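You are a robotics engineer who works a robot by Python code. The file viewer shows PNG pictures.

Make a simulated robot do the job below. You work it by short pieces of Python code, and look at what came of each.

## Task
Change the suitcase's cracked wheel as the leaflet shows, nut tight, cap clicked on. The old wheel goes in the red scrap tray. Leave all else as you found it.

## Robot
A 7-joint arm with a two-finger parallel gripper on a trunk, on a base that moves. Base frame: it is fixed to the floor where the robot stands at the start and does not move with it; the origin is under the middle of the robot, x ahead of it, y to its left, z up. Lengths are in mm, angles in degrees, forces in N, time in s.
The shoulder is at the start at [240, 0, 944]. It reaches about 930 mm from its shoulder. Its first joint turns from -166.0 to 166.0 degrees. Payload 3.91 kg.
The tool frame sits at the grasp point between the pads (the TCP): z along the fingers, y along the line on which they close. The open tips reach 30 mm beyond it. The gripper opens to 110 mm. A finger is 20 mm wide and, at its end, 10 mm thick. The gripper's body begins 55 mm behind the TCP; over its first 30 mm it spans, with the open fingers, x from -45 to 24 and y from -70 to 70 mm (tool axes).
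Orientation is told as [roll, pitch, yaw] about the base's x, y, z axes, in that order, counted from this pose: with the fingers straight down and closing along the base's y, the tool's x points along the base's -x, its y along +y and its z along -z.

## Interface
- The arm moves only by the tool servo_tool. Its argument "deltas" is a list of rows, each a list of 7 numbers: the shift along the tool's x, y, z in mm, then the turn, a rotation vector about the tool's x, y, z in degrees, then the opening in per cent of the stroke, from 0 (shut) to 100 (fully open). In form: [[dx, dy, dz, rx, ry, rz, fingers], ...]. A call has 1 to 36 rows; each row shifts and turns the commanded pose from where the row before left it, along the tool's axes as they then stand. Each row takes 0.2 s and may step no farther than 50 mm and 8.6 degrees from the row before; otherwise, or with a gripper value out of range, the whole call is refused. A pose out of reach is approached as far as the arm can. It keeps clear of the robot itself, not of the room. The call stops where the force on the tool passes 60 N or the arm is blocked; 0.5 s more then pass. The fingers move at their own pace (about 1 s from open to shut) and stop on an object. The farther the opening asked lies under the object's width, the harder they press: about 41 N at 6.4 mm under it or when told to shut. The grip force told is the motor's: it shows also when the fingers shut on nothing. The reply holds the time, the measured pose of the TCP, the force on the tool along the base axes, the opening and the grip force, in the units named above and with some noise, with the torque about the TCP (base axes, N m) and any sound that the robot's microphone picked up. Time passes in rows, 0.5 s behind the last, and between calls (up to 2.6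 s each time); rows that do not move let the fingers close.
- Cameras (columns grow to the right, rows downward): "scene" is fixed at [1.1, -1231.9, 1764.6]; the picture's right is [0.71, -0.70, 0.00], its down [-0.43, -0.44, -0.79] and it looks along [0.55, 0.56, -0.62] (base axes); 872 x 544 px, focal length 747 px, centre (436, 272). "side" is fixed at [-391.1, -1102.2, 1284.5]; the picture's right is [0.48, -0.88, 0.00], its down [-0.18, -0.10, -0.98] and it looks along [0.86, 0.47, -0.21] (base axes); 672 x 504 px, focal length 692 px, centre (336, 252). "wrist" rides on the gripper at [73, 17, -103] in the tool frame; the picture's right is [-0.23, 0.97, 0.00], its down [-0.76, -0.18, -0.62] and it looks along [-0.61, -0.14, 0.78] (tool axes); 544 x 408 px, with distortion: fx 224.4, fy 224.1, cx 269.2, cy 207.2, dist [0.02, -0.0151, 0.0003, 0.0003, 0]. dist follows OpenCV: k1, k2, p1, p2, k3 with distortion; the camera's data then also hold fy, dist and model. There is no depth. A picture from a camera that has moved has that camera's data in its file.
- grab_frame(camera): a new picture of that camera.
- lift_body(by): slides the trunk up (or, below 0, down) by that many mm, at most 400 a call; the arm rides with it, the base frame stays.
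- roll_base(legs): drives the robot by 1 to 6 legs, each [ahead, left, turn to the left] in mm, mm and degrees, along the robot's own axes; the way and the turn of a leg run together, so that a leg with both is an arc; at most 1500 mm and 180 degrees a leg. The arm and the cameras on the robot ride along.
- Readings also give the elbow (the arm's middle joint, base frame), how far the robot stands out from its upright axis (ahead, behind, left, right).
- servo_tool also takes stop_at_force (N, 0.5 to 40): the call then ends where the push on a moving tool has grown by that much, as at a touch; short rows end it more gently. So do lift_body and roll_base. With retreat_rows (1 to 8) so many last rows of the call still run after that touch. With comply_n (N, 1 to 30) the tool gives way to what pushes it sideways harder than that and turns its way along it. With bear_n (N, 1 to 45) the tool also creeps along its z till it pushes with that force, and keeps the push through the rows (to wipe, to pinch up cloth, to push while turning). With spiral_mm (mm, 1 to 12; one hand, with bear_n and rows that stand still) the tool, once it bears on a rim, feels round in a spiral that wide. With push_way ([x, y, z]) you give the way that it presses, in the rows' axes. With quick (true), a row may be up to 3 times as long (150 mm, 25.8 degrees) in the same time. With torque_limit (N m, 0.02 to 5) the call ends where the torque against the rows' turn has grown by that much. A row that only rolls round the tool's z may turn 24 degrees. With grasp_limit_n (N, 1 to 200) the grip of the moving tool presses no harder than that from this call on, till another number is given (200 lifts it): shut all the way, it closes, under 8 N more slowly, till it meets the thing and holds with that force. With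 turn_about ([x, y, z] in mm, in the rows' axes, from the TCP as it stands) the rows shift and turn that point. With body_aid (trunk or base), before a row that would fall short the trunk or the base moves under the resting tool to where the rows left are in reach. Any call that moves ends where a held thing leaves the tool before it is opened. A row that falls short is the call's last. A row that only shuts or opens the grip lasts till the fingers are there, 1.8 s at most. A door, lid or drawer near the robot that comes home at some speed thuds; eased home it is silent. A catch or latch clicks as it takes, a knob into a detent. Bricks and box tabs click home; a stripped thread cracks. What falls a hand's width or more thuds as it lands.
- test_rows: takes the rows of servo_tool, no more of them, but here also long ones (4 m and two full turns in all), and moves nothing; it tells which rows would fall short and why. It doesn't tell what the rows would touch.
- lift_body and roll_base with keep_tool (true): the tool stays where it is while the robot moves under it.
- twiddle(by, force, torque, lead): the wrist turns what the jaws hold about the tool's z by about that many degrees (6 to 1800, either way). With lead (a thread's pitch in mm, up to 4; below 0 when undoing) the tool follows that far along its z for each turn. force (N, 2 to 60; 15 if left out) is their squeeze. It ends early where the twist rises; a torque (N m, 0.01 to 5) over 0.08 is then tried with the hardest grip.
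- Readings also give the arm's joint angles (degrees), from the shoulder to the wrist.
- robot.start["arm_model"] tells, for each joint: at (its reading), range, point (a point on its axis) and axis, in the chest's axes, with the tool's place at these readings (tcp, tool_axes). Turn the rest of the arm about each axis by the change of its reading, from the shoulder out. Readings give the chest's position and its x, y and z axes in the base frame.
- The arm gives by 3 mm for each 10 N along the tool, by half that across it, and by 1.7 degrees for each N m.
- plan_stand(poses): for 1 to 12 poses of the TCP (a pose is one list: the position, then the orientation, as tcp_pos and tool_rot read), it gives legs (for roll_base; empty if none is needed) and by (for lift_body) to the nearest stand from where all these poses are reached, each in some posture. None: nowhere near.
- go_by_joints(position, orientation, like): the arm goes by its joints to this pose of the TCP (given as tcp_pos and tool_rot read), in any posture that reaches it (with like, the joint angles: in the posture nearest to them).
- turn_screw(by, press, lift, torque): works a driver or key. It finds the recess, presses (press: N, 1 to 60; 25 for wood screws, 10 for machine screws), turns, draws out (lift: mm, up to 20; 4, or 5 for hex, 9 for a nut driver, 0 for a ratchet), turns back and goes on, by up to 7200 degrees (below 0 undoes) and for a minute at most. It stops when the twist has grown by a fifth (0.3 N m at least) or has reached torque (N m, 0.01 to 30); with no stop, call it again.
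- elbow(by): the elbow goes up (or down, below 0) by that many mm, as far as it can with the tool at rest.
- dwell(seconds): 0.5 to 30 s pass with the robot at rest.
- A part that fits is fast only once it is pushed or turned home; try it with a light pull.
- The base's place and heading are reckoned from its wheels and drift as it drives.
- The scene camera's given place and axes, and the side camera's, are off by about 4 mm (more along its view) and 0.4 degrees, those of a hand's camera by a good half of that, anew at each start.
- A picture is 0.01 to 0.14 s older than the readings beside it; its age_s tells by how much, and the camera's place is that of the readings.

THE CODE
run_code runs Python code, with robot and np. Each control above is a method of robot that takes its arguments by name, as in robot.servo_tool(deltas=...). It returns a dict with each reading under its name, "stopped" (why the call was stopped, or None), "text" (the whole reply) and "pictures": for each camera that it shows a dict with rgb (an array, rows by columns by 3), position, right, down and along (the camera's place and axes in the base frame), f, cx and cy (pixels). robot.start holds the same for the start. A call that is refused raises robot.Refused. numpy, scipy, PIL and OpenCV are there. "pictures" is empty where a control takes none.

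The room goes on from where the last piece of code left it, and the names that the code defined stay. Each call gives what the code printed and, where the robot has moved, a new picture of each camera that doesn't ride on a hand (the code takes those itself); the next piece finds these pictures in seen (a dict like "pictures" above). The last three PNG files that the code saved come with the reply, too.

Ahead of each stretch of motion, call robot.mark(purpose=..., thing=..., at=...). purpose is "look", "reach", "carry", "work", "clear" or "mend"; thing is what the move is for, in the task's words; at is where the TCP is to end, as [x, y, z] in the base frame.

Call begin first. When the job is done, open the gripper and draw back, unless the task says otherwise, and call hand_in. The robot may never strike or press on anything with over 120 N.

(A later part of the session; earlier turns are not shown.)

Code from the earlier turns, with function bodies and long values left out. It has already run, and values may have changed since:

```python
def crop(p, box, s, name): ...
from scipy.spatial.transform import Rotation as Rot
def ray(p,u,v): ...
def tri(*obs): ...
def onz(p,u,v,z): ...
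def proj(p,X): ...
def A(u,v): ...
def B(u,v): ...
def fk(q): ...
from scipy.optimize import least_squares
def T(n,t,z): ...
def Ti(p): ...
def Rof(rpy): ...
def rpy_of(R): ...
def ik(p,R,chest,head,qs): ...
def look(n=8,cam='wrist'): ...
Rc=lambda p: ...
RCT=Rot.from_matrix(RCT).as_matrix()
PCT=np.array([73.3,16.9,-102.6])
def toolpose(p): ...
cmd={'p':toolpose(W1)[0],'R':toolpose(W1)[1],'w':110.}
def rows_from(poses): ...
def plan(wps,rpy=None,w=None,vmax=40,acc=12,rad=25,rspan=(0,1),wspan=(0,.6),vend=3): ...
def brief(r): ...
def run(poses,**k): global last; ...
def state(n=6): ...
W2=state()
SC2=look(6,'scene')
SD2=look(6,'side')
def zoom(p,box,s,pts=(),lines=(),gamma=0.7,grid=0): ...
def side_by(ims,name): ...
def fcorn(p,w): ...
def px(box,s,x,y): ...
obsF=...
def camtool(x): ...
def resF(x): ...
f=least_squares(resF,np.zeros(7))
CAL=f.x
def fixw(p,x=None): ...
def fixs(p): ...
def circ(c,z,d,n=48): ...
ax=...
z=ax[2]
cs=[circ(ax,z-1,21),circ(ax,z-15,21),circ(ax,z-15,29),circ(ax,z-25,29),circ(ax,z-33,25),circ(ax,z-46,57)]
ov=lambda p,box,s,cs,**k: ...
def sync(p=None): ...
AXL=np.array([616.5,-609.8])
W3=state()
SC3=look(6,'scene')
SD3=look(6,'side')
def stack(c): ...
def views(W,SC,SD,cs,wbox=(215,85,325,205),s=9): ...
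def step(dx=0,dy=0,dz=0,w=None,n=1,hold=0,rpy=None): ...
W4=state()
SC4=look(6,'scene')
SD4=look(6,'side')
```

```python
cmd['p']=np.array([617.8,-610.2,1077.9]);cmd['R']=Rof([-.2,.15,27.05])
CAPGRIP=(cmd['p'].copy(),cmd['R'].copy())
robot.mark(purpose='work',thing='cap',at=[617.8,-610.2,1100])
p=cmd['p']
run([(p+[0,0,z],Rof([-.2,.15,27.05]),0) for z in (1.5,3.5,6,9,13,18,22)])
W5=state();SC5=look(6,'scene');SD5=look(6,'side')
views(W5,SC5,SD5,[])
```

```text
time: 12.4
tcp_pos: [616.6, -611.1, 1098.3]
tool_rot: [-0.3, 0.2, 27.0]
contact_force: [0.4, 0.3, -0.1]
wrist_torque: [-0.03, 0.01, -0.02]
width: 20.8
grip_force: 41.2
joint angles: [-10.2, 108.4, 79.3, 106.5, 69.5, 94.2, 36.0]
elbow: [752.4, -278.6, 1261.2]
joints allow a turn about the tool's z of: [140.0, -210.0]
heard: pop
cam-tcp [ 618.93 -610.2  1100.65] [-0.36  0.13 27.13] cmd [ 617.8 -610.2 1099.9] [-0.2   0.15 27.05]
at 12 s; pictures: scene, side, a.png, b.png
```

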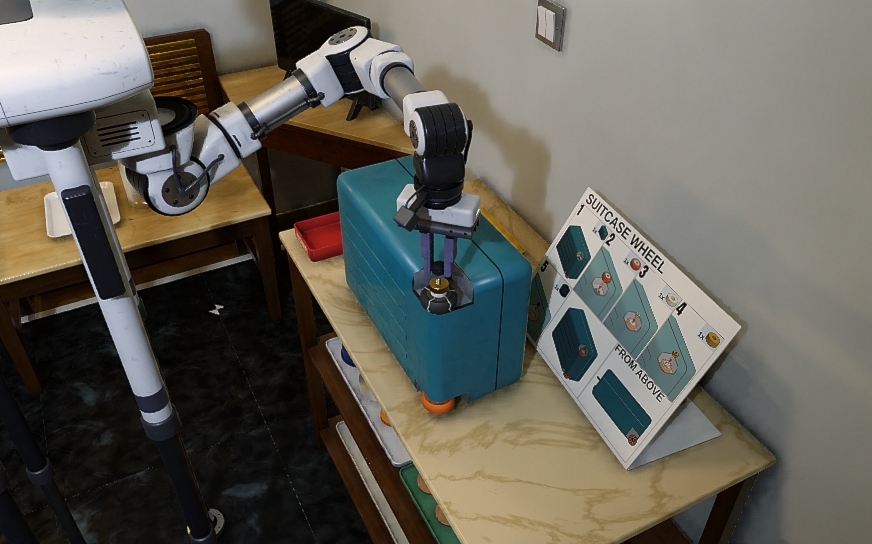

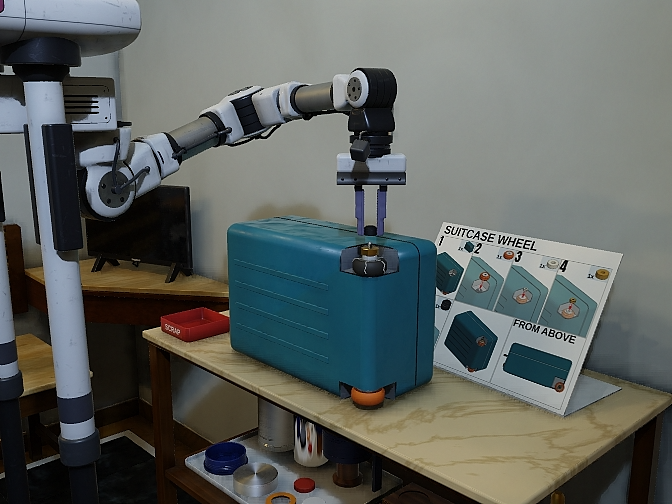

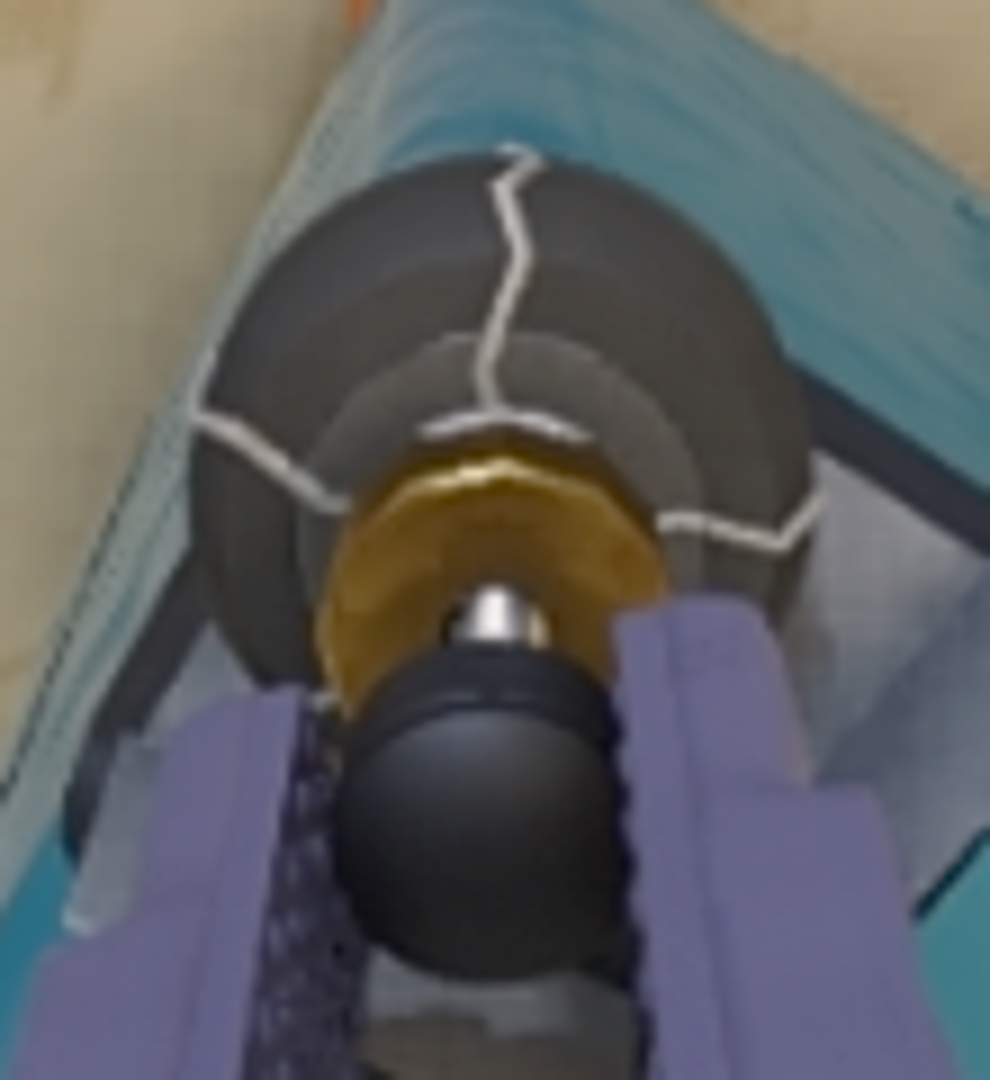

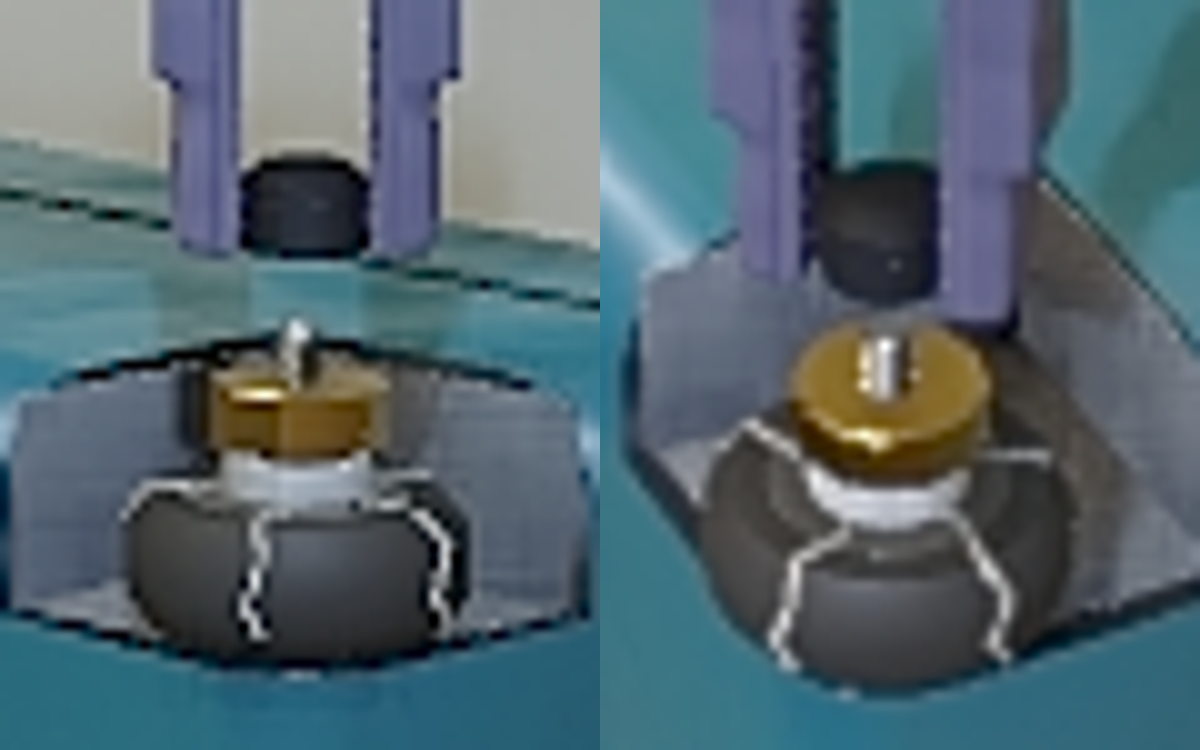

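```python
AXL=np.array([617.5,-609.7])
print('corner',tri((fixw(W2),*px((150,40),4.5,583,724)),(fixs(SC2),*px((400,250),12,624,105))))
print(Ti(np.r_[AXL,0]), 'seam',Ti(onz(fixw(W2),*px((150,40),4.5,470,870),1040)))
PK={'cap':T(838,-185,0)[:2],'nut':T(838,-240,0)[:2],'spacer':T(838,-295,0)[:2]}
robot.mark(purpose='carry',thing='cap',at=[*map(float,PK['cap']),1071])
run(plan([[*PK['cap'],1102],[*PK['cap'],1079]],rpy=[0,0,27],rad=25))
run([(np.r_[PK['cap'],z],cmd['R'],0) for z in np.arange(1077.5,1065,-1.5)],stop_at_force=3)
W6=state();SC6=look(6,'scene');SD6=look(6,'side')
zoom(W6,(150,40,390,280),4.5).save('a.png')
side_by([zoom(SD6,(280,190,400,290),6),zoom(SC6,(390,190,490,320),5)],'b.png')
```

```text
corner (array([ 677.8, -578.2, 1041.5]), [0.2, 0.2])
[ 774.3 -391.7    0. ] seam [ 876.6 -341.4 1040. ]
time: 14.7
tcp_pos: [741.5, -433.7, 1078.0]
tool_rot: [-0.2, -0.3, 27.0]
contact_force: [0.6, 0.7, 0.0]
wrist_torque: [0.01, 0.0, 0.03]
width: 20.8
grip_force: 40.9
joint angles: [-43.2, 101.1, 74.2, 119.5, 72.8, 97.9, 55.9]
elbow: [752.0, -79.2, 1222.8]
joints allow a turn about the tool's z of: [120.0, -230.0]
time: 16.8
tcp_pos: [742.2, -433.4, 1070.3]
tool_rot: [-0.2, -0.2, 27.0]
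contact_force: [-0.8, -0.4, -0.8]
wrist_torque: [-0.03, -0.02, 0.02]
width: 20.8
grip_force: 41.1
joint angles: [-43.2, 100.6, 75.0, 119.9, 73.5, 97.3, 55.8]
elbow: [754.0, -71.8, 1217.1]
joints allow a turn about the tool's z of: [120.0, -230.0]
stopped in row 8: the force on the tool changed by as much as was asked; the commanded pose now lies on the row's line, as far along as the tool got
STOPPED stopped in row 8: the force on the tool changed by as much as was asked; the commanded pose now lies on the row's line, as far along as the tool got
cam-tcp [ 742.18 -433.78 1071.13] [-0.26 -0.12 27.02] cmd [ 741.33 -432.32 1065.5 ] [ 0.  0. 27.]
at 17 s; pictures: scene, side, a.png, b.png
```

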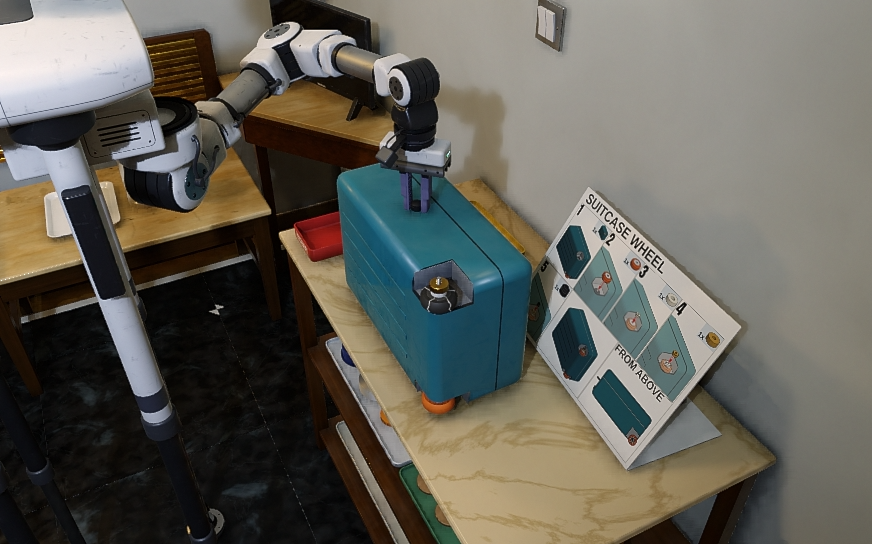

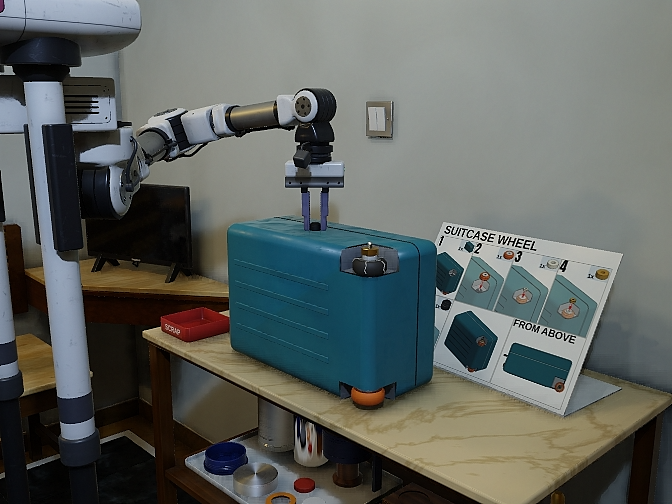

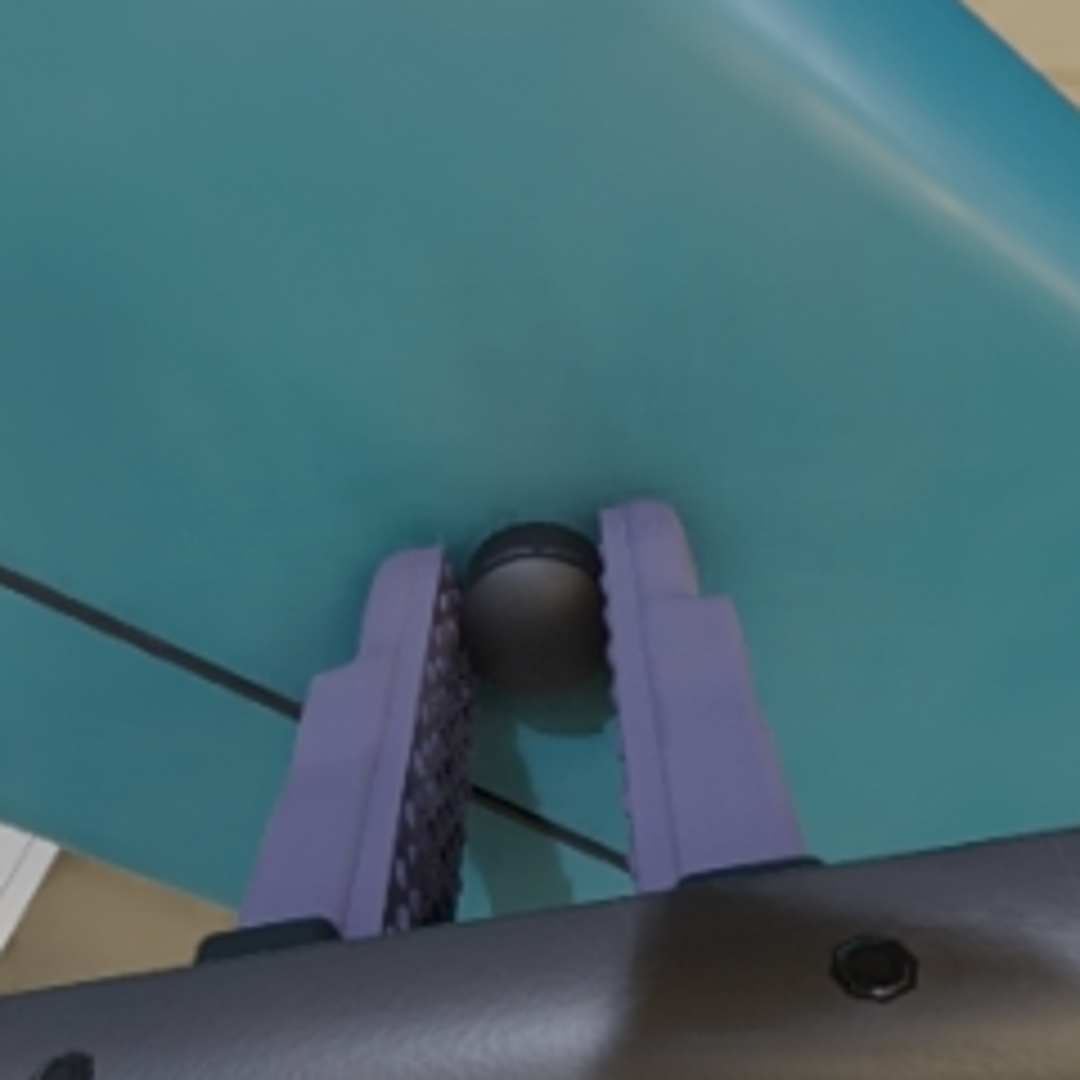

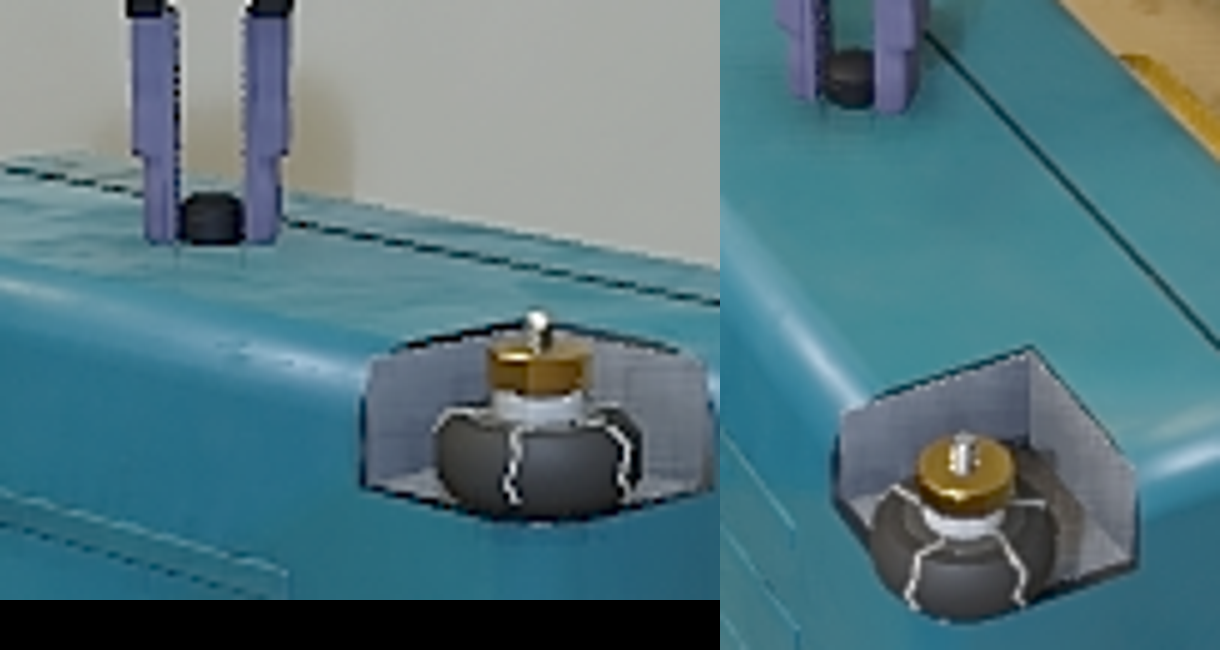

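```python
cmd['p']=np.r_[PK['cap'],1070.7]
CAPPARK=cmd['p'].copy()
robot.mark(purpose='clear',thing='cap',at=[*map(float,PK['cap']),1100])
run(step(w=42))
robot.mark(purpose='reach',thing='nut',at=[*map(float,AXL),1066.5])
run(plan([[*PK['cap'],1104],[*AXL,1104],[*AXL,1066.5]],rad=14,vmax=30,acc=9))
W7=state();SC7=look(6,'scene');SD7=look(6,'side')
views(W7,SC7,SD7,[])
```

```text
time: 17.6
tcp_pos: [742.2, -433.4, 1070.3]
tool_rot: [-0.2, -0.2, 27.0]
contact_force: [0.4, -0.9, -0.1]
mean force: [0.34, -0.11, -0.17]
wrist_torque: [-0.03, 0.0, 0.03]
width: 41.8
grip_force: 0.1
joint angles: [-43.3, 100.6, 75.0, 120.0, 73.5, 97.3, 55.8]
elbow: [754.0, -71.8, 1217.1]
joints allow a turn about the tool's z of: [120.0, -230.0]
time: 20.5
tcp_pos: [618.0, -609.9, 1066.4]
tool_rot: [-0.2, -0.2, 27.0]
contact_force: [-0.7, 1.2, 0.0]
wrist_torque: [-0.02, 0.0, 0.01]
width: 41.8
grip_force: 0.0
joint angles: [-10.3, 106.8, 82.6, 108.7, 72.1, 91.4, 35.2]
elbow: [753.3, -272.5, 1253.8]
joints allow a turn about the tool's z of: [140.0, -210.0]
cam-tcp [ 617.9  -609.78 1067.48] [-0.22 -0.17 27.09] cmd [ 617.5 -609.7 1066.5] [ 0.  0. 27.]
at 21 s; pictures: scene, side, a.png, b.png
```

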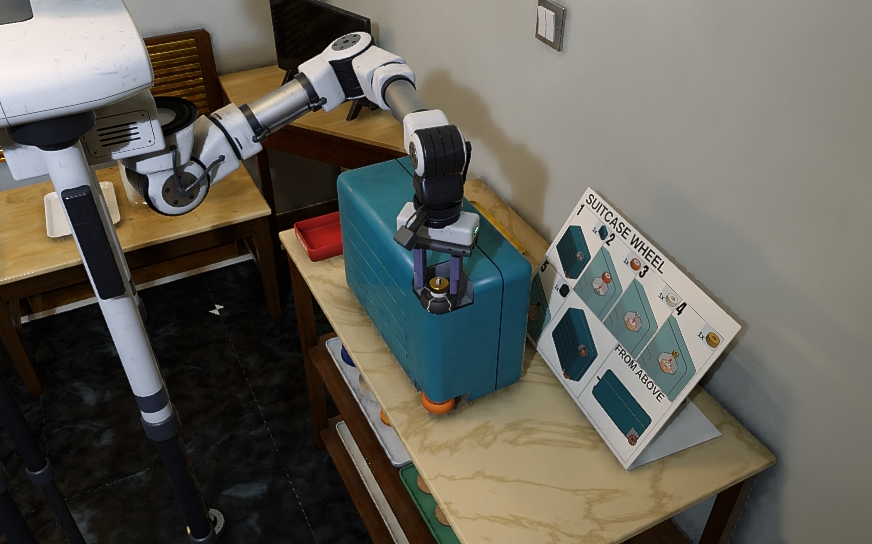

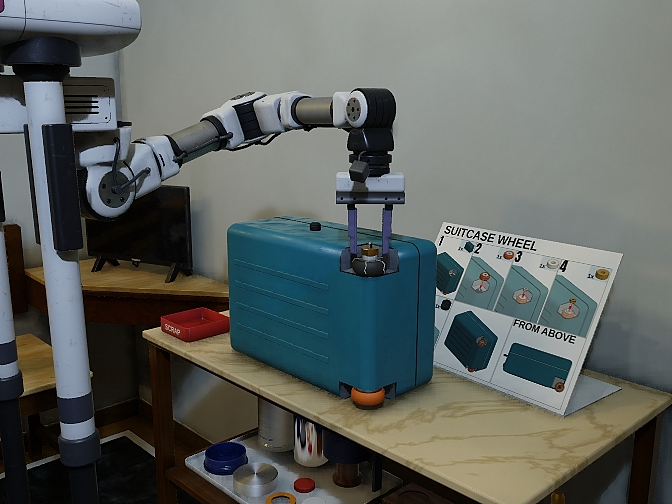

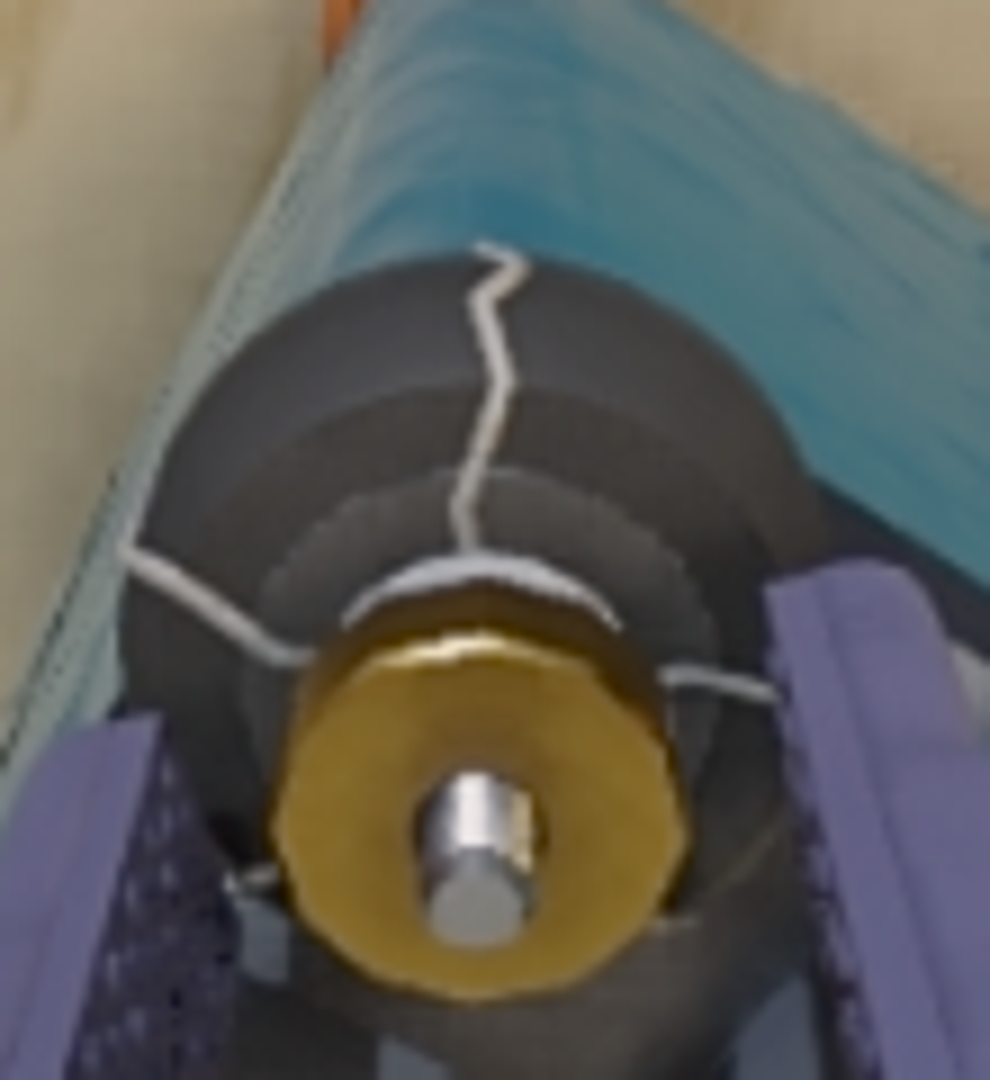

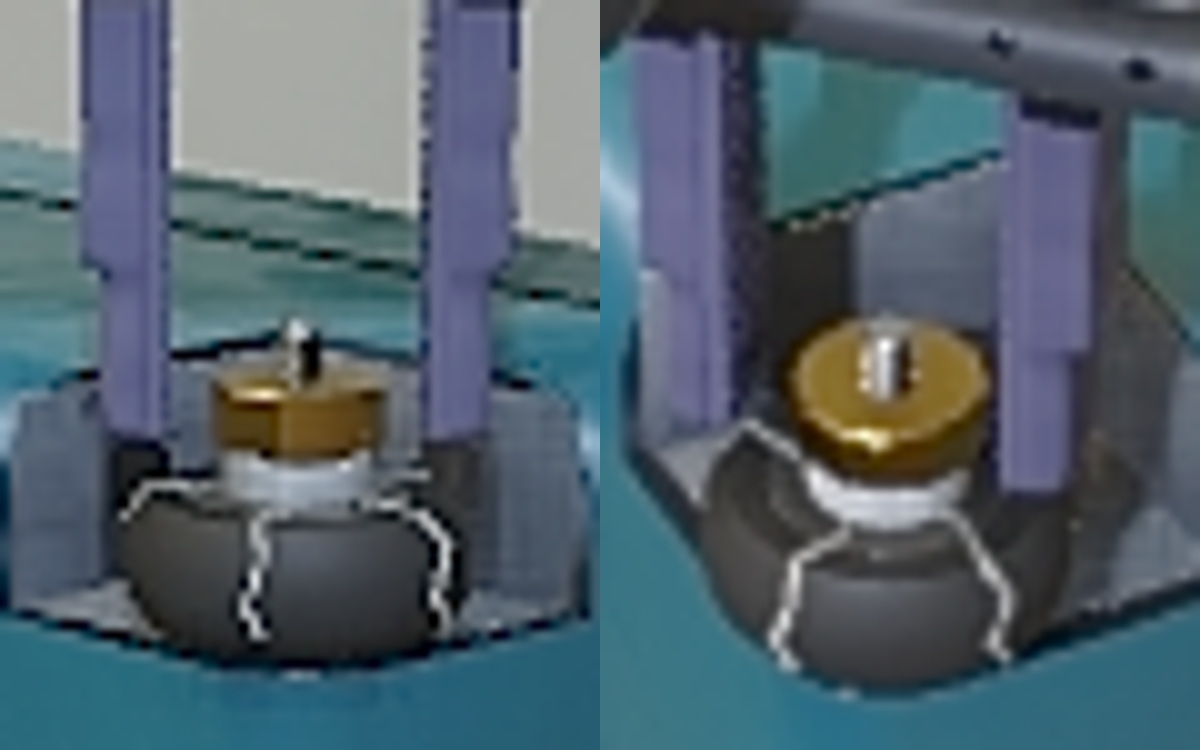

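```python
CT=camtool(CAL)
def intool(u,z):
    o,d=ray(CT,*u);return (o+d*(z-o[2])/d[2]).round(2)
bx=(215,85)
print('axle top',intool(px(bx,9,478,912),30-17.6))
vs=[(478,628),(583,657),(662,732),(692,835),(661,920),(580,980),(475,1003),(372,980),(297,912),(270,825),(298,728),(376,657)]
V=np.array([intool(px(bx,9,*v),30-8.8) for v in vs]);print(V.mean(0),np.linalg.norm(V-V.mean(0),axis=1).round(1),np.degrees(np.arctan2(*(V-V.mean(0)).T[1::-1])).round(0))
print('fingers',intool(px(bx,9,163,713),30),intool(px(bx,9,240,935),30),intool(px(bx,9,763,585),30))
print('held cap',intool(px(bx,9,487,850),30-11), intool(px(bx,9,307,683),30),intool(px(bx,9,610,618),30))
```

```text
axle top [-0.55 -0.81 12.4 ]
[ 0.65583333 -0.54583333 21.2       ] [15.  14.7 14.5 14.9 15.2 15.  15.1 15.2 14.9 14.6 14.4 14.6] [  13.   41.   72.  105.  133.  163. -166. -136. -105.  -76.  -45.  -14.]
fingers [  9.85 -21.74  30.  ] [ -9.72 -22.12  30.  ] [ 9.94 21.63 30.  ]
held cap [ 0.08 -0.08 19.  ] [  9.83 -11.    30.  ] [ 9.9  10.93 30.  ]
at 21 s; pictures: none, as the robot has not moved
```

```python
run(step(0.4,-0.55,0.3,w=0,hold=2))
NUTGRIP=cmd['p'].copy()
W8=state()
robot.mark(purpose='work',thing='nut',at=[*map(float,cmd['p'])])
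r=robot.twiddle(by=-360,force=30,torque=1.0,lead=-1.25);brief(r);print(r['stopped'])
W9=state();SC9=look(6,'scene');SD9=look(6,'side')
views(W9,SC9,SD9,[])
```

```text
time: 21.9
tcp_pos: [616.7, -611.5, 1066.3]
tool_rot: [-0.2, -0.2, 27.0]
contact_force: [0.4, -1.0, 0.8]
mean force: [0.55, -0.55, 0.35]
wrist_torque: [0.02, 0.05, 0.02]
width: 28.0
grip_force: 40.8
joint angles: [-10.2, 106.8, 82.7, 108.6, 72.1, 91.3, 35.2]
elbow: [755.5, -274.6, 1252.9]
joints allow a turn about the tool's z of: [140.0, -210.0]
cam-tcp [ 616.84 -610.9  1066.66] [-0.22 -0.23 26.96] cmd [ 617.39 -610.37 1066.2 ] [ 0.  0. 27.]
time: 34.4
tcp_pos: [619.6, -610.5, 1069.9]
tool_rot: [0.0, 0.3, -153.0]
contact_force: [0.0, -0.3, 0.3]
mean force: [-0.05, 0.31, -1.57]
wrist_torque: [0.01, 0.03, 0.01]
width: 44.4
grip_force: 0.1
joint angles: [-10.8, 122.5, 93.5, 108.2, 59.7, 77.7, -138.0]
elbow: [715.9, -269.4, 1332.8]
fingers rolled: -360.0
strokes: 3
None
cam-tcp [ 618.97 -610.52 1070.85] [-5.0000e-02  3.6000e-01 -1.5294e+02] cmd [ 617.39 -610.37 1066.2 ] [ 0.  0. 27.]
at 34 s; pictures: scene, side, a.png, b.png
```

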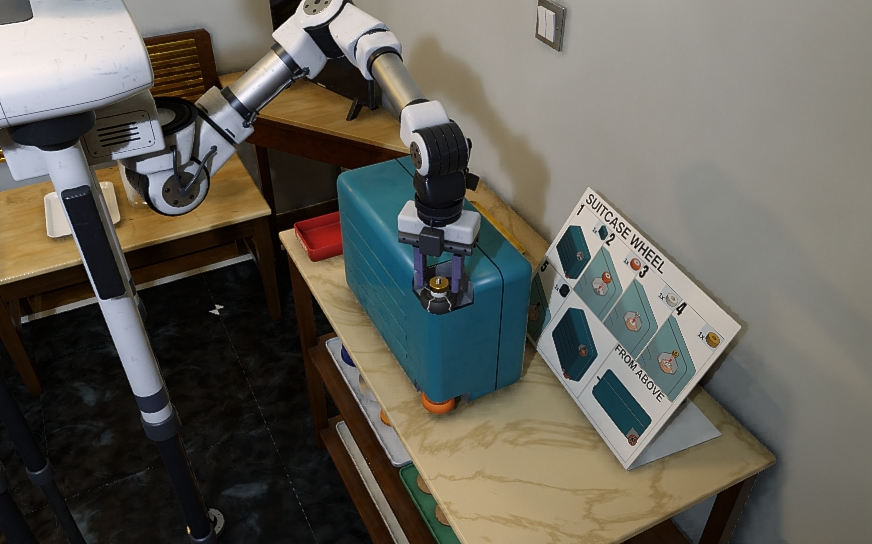

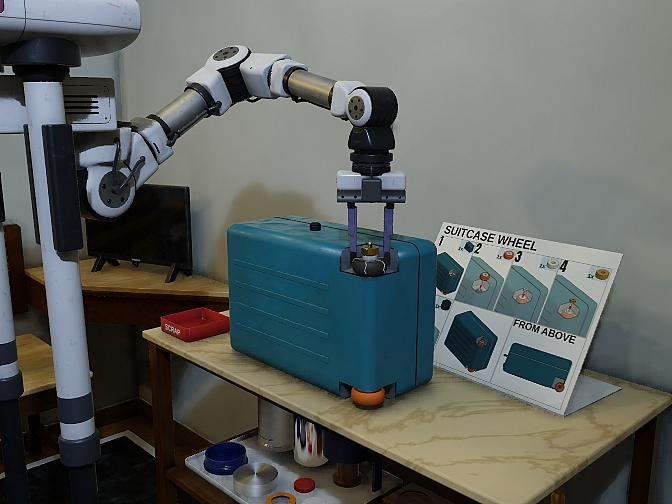

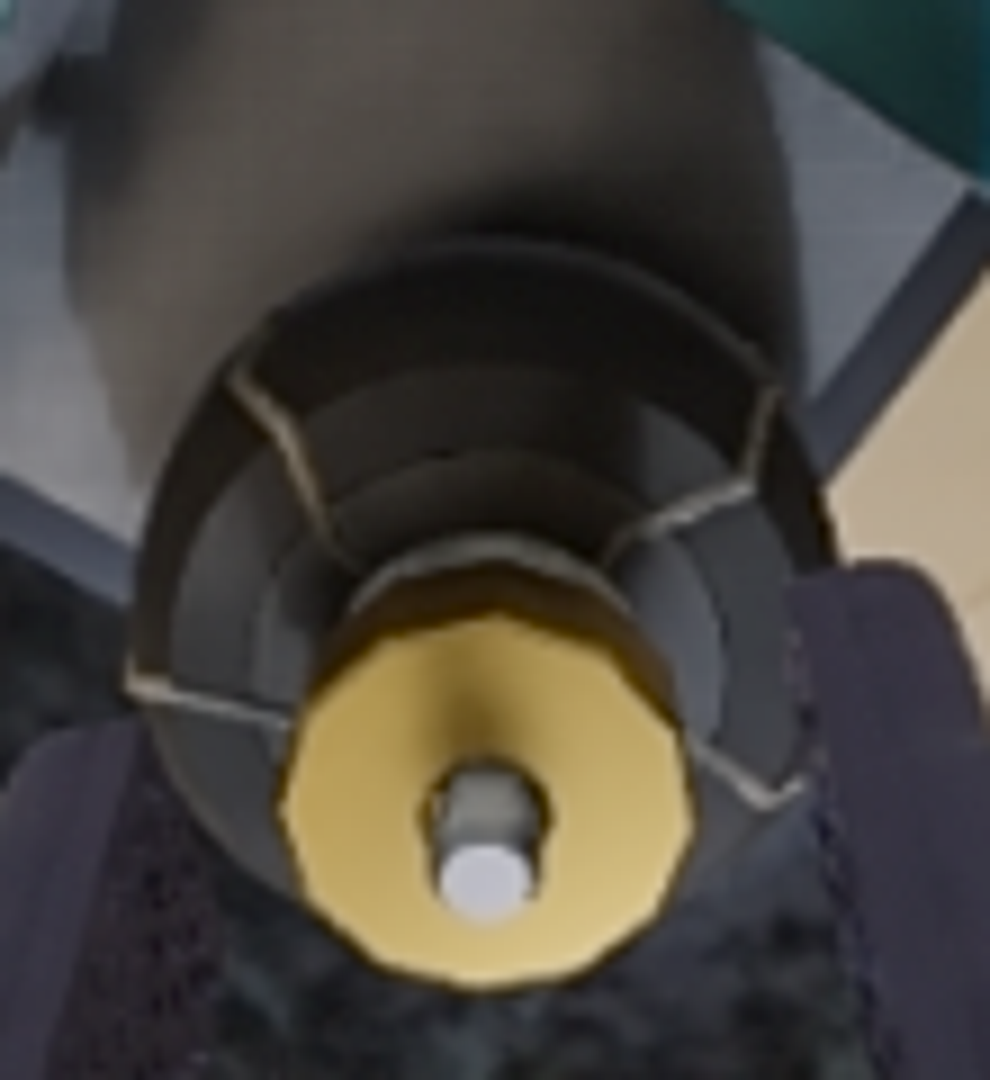

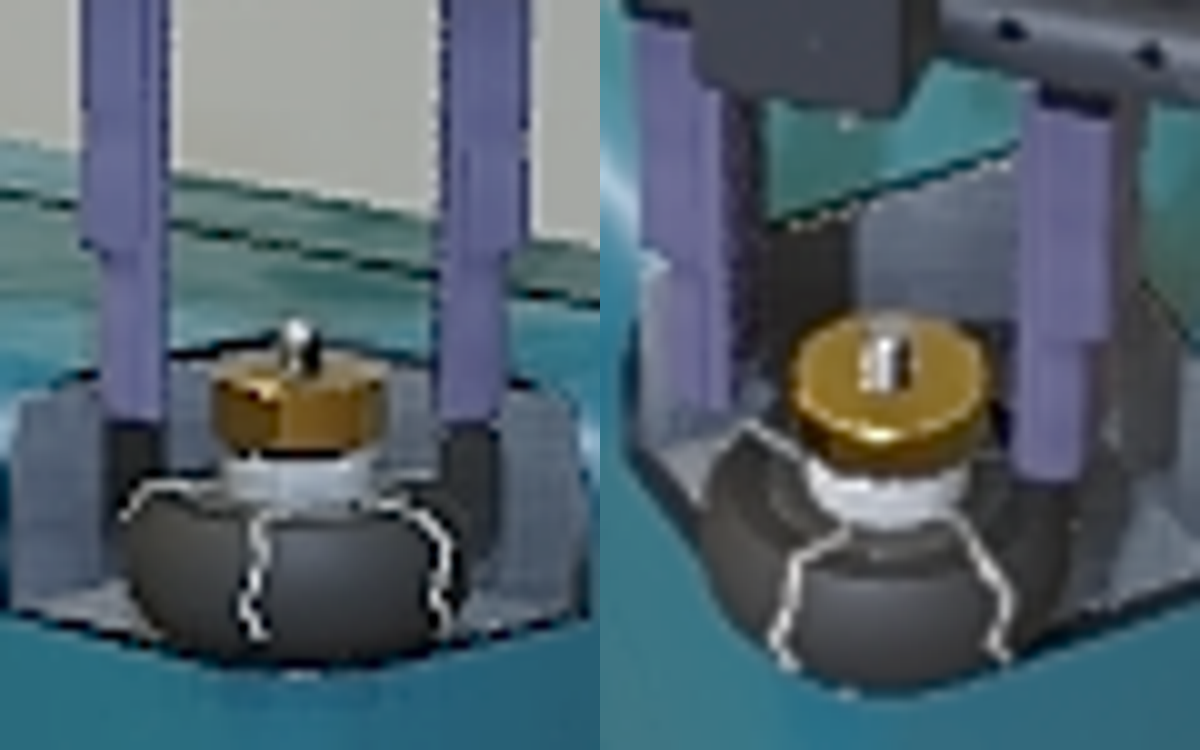

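```python
print(r['text'])
def yel(p,box):
    a=p['rgb'][box[1]:box[3],box[0]:box[2]].astype(float);return np.clip((a[...,0]-a[...,2])/(a[...,0]+a[...,2]+10),0,1)
for a,b,box in((SC7,SC9,(431,272,436,298)),(SC7,SC9,(441,272,445,298)),(SD7,SD9,(363,240,367,260)),(SD7,SD9,(373,240,376,260))):
    for p in(a,b):
        m=yel(p,box).mean(1);print(m.round(2), round((m*np.arange(len(m))).sum()/m.sum(),2))
vs=[(495,610),(598,640),(672,718),(697,820),(663,907),(580,968),(475,990),(375,962),(302,893),(280,805),(308,708),(390,637)]
for zz in (22.5,23.5,24.5):
    V=np.array([intool(px(bx,9,*v),zz) for v in vs]);print(V.mean(0),np.linalg.norm(V-V.mean(0),axis=1).mean(),np.degrees(np.arctan2(*(V-V.mean(0)).T[1::-1])).round(0))
print('axle top',tri((fixw(W7),*px(bx,9,478,912)),(fixw(W9),*px(bx,9,485,883))))
```

```text
time: 34.4
tcp_pos: [619.6, -610.5, 1069.9]
tool_rot: [0.0, 0.3, -153.0]
contact_force: [0.0, -0.3, 0.3]
mean force: [-0.05, 0.31, -1.57]
wrist_torque: [0.01, 0.03, 0.01]
width: 44.4
grip_force: 0.1
joint angles: [-10.8, 122.5, 93.5, 108.2, 59.7, 77.7, -138.0]
elbow: [715.9, -269.4, 1332.8]
trunk travel left (down, up): [-659.0, 24.0]
robot x, y, heading: [195.6, -118.1, -18.2]
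stands out: [648.0, 340.0, 340.0, 390.0]
chest position: [324.3, -162.9, 1144.3]
chest axes: [[0.9504, -0.311, 0.0], [0.311, 0.9504, 0.0], [0.0, 0.0, 1.0]]
fingers rolled: -360.0
strokes: 3
[0.01 0.01 0.   0.03 0.21 0.44 0.45 0.46 0.54 0.59 0.61 0.58 0.61 0.61
 0.57 0.59 0.49 0.74 0.62 0.34 0.11 0.   0.   0.   0.   0.01] 12.03
[0.   0.   0.01 0.1  0.42 0.5  0.43 0.51 0.58 0.59 0.6  0.61 0.65 0.61
 0.56 0.5  0.7  0.72 0.48 0.27 0.03 0.   0.   0.   0.   0.02] 11.54
[0.   0.   0.   0.   0.   0.1  0.26 0.4  0.48 0.54 0.5  0.59 0.58 0.61
 0.59 0.56 0.62 0.77 0.63 0.51 0.32 0.02 0.   0.   0.   0.  ] 13.31
[0.   0.   0.   0.   0.04 0.21 0.37 0.46 0.5  0.49 0.52 0.55 0.59 0.63
 0.6  0.43 0.72 0.75 0.57 0.42 0.08 0.   0.   0.   0.   0.  ] 12.68
[0.   0.   0.   0.   0.   0.   0.03 0.19 0.43 0.24 0.77 0.68 0.58 0.58
 0.6  0.13 0.   0.   0.   0.  ] 11.14
[0.   0.   0.   0.   0.   0.01 0.15 0.35 0.3  0.64 0.72 0.63 0.58 0.56
 0.46 0.02 0.   0.   0.   0.  ] 10.54
[0.   0.   0.   0.   0.   0.   0.04 0.18 0.23 0.46 0.65 0.64 0.66 0.65
 0.58 0.41 0.   0.   0.   0.  ] 11.48
[0.   0.   0.   0.   0.   0.01 0.14 0.23 0.33 0.72 0.69 0.69 0.67 0.61
 0.49 0.02 0.   0.   0.   0.  ] 10.71
[ 1.08333333  0.08166667 22.5       ] 14.898283940401202 [  15.   43.   73.  106.  135.  166. -164. -134. -104.  -75.  -43.  -13.]
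[ 0.50833333 -0.055      23.5       ] 15.01801739838755 [  15.   43.   73.  106.  135.  165. -164. -134. -104.  -75.  -43.  -13.]
[-0.0625 -0.1925 24.5   ] 15.13836447238693 [  15.   43.   73.  106.  135.  165. -164. -134. -104.  -75.  -43.  -13.]
axle top (array([ 618.6, -610.3, 1055.4]), [0.0, 0.0])
at 34 s; pictures: none, as the robot has not moved
```

```python
cmd['p']=np.array([619.2,-610.5,1070.3]);cmd['R']=Rof([0,.3,-153])
run(step(0,0,2.5,w=0,hold=2))
r=robot.twiddle(by=-1800,force=20,lead=-1.25);brief(r);print(r['stopped'])
W10=state();SC10=look(6,'scene');SD10=look(6,'side')
views(W10,SC10,SD10,[])
```

```text
time: 35.5
tcp_pos: [618.7, -610.1, 1066.6]
tool_rot: [-0.1, 0.3, -153.0]
contact_force: [-1.5, 2.2, -0.3]
mean force: [-0.98, 2.06, 0.12]
wrist_torque: [0.09, 0.03, 0.03]
width: 28.3
grip_force: 41.2
joint angles: [-10.8, 120.8, 92.6, 108.2, 61.1, 79.0, -138.8]
elbow: [719.4, -271.3, 1327.0]
joints allow a turn about the tool's z of: [320.0, -30.0]
time: 82.4
tcp_pos: [619.2, -610.1, 1075.3]
tool_rot: [-0.7, 0.0, -142.6]
contact_force: [1.0, -0.2, 0.0]
wrist_torque: [0.0, 0.01, -0.02]
width: 28.3
grip_force: 19.8
joint angles: [-11.0, 119.2, 90.3, 107.3, 61.4, 81.8, -149.6]
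elbow: [725.6, -268.4, 1315.9]
fingers rolled: -1090.0
strokes: 7
stopped: it has come off its thread and is still held
it has come off its thread and is still held
cam-tcp [ 620.22 -610.66 1076.81] [-6.7000e-01  7.0000e-02 -1.4252e+02] cmd [ 619.21 -610.49 1067.8 ] [   0.     0.3 -153. ]
at 82 s; pictures: scene, side, a.png, b.png
```

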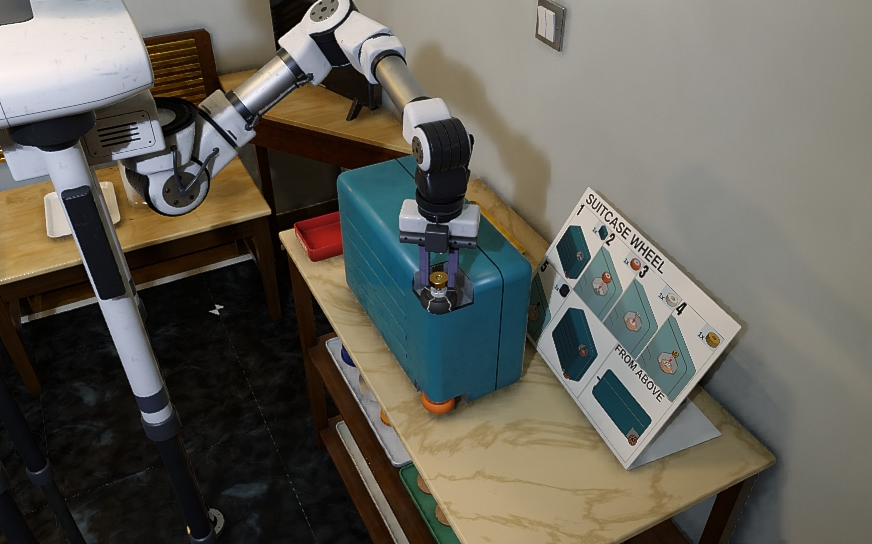

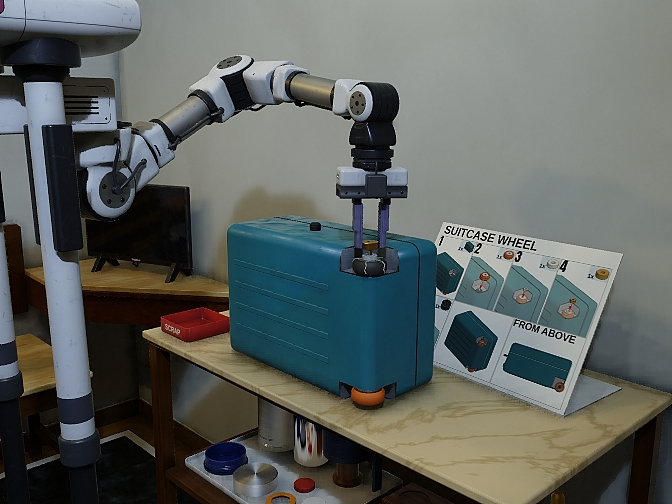

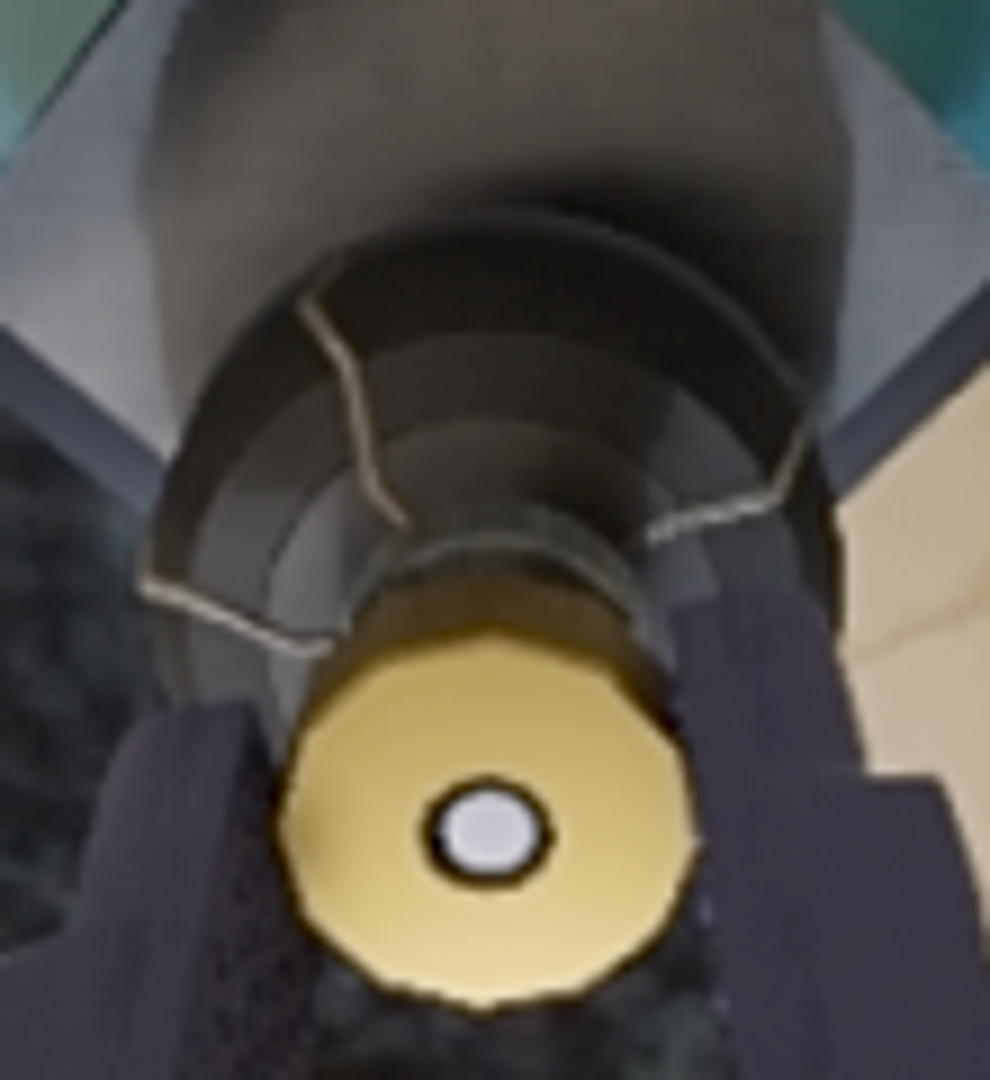

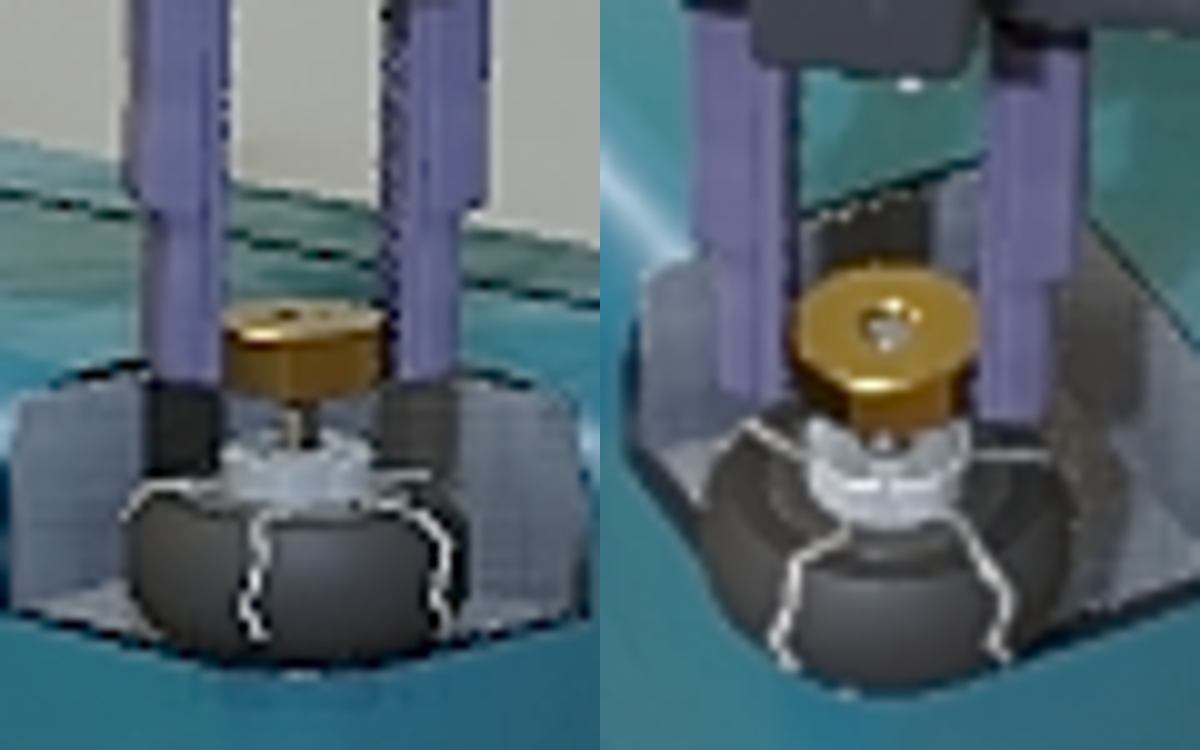

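```python
cmd['p']=np.array([619.7,-610.4,1076.1]);cmd['R']=Rof([-.68,.05,-142.55]);cmd['w']=0
robot.mark(purpose='carry',thing='nut',at=[*map(float,PK['nut']),1072])
p=cmd['p']
run(plan([p+[0,0,28],[*PK['nut'],1102],[*PK['nut'],1076.5]],rpy=[0,0,-153],rad=[10,18],rspan=(.15,.8),vmax=30,acc=6))
run([(np.r_[PK['nut'],z],cmd['R'],0) for z in np.arange(1075.3,1068,-1.2)],stop_at_force=3)
W11=state();SC11=look(6,'scene');SD11=look(6,'side')
zoom(W11,(215,85,325,205),9).save('a.png')
side_by([zoom(SD11,(280,190,400,290),6),zoom(SC11,(390,190,490,320),5)],'b.png')
```

```text
time: 85.3
tcp_pos: [724.8, -483.9, 1075.5]
tool_rot: [-0.1, -0.2, -153.0]
contact_force: [-0.2, -0.4, -0.2]
wrist_torque: [0.0, 0.0, 0.02]
width: 28.1
grip_force: 40.0
joint angles: [-35.1, 105.6, 78.1, 115.4, 70.5, 93.7, -127.7]
elbow: [758.5, -131.3, 1245.7]
joints allow a turn about the tool's z of: [300.0, -50.0]
time: 87.0
tcp_pos: [724.3, -484.2, 1071.4]
tool_rot: [-0.1, -0.1, -153.0]
contact_force: [0.2, 0.5, 0.0]
wrist_torque: [0.04, -0.03, -0.01]
width: 28.1
grip_force: 39.7
joint angles: [-35.2, 105.4, 78.5, 115.8, 70.9, 93.3, -127.9]
elbow: [762.0, -128.8, 1246.1]
joints allow a turn about the tool's z of: [300.0, -50.0]
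stopped in row 6: the force on the tool changed by as much as was asked; the commanded pose now lies on the row's line, as far along as the tool got
STOPPED stopped in row 6: the force on the tool changed by as much as was asked; the commanded pose now lies on the row's line, as far along as the tool got
cam-tcp [ 723.46 -484.93 1071.08] [-3.1000e-01 -1.4000e-01 -1.5293e+02] cmd [ 724.52 -484.68 1068.1 ] [   0.    0. -153.]
at 87 s; pictures: scene, side, a.png, b.png
```

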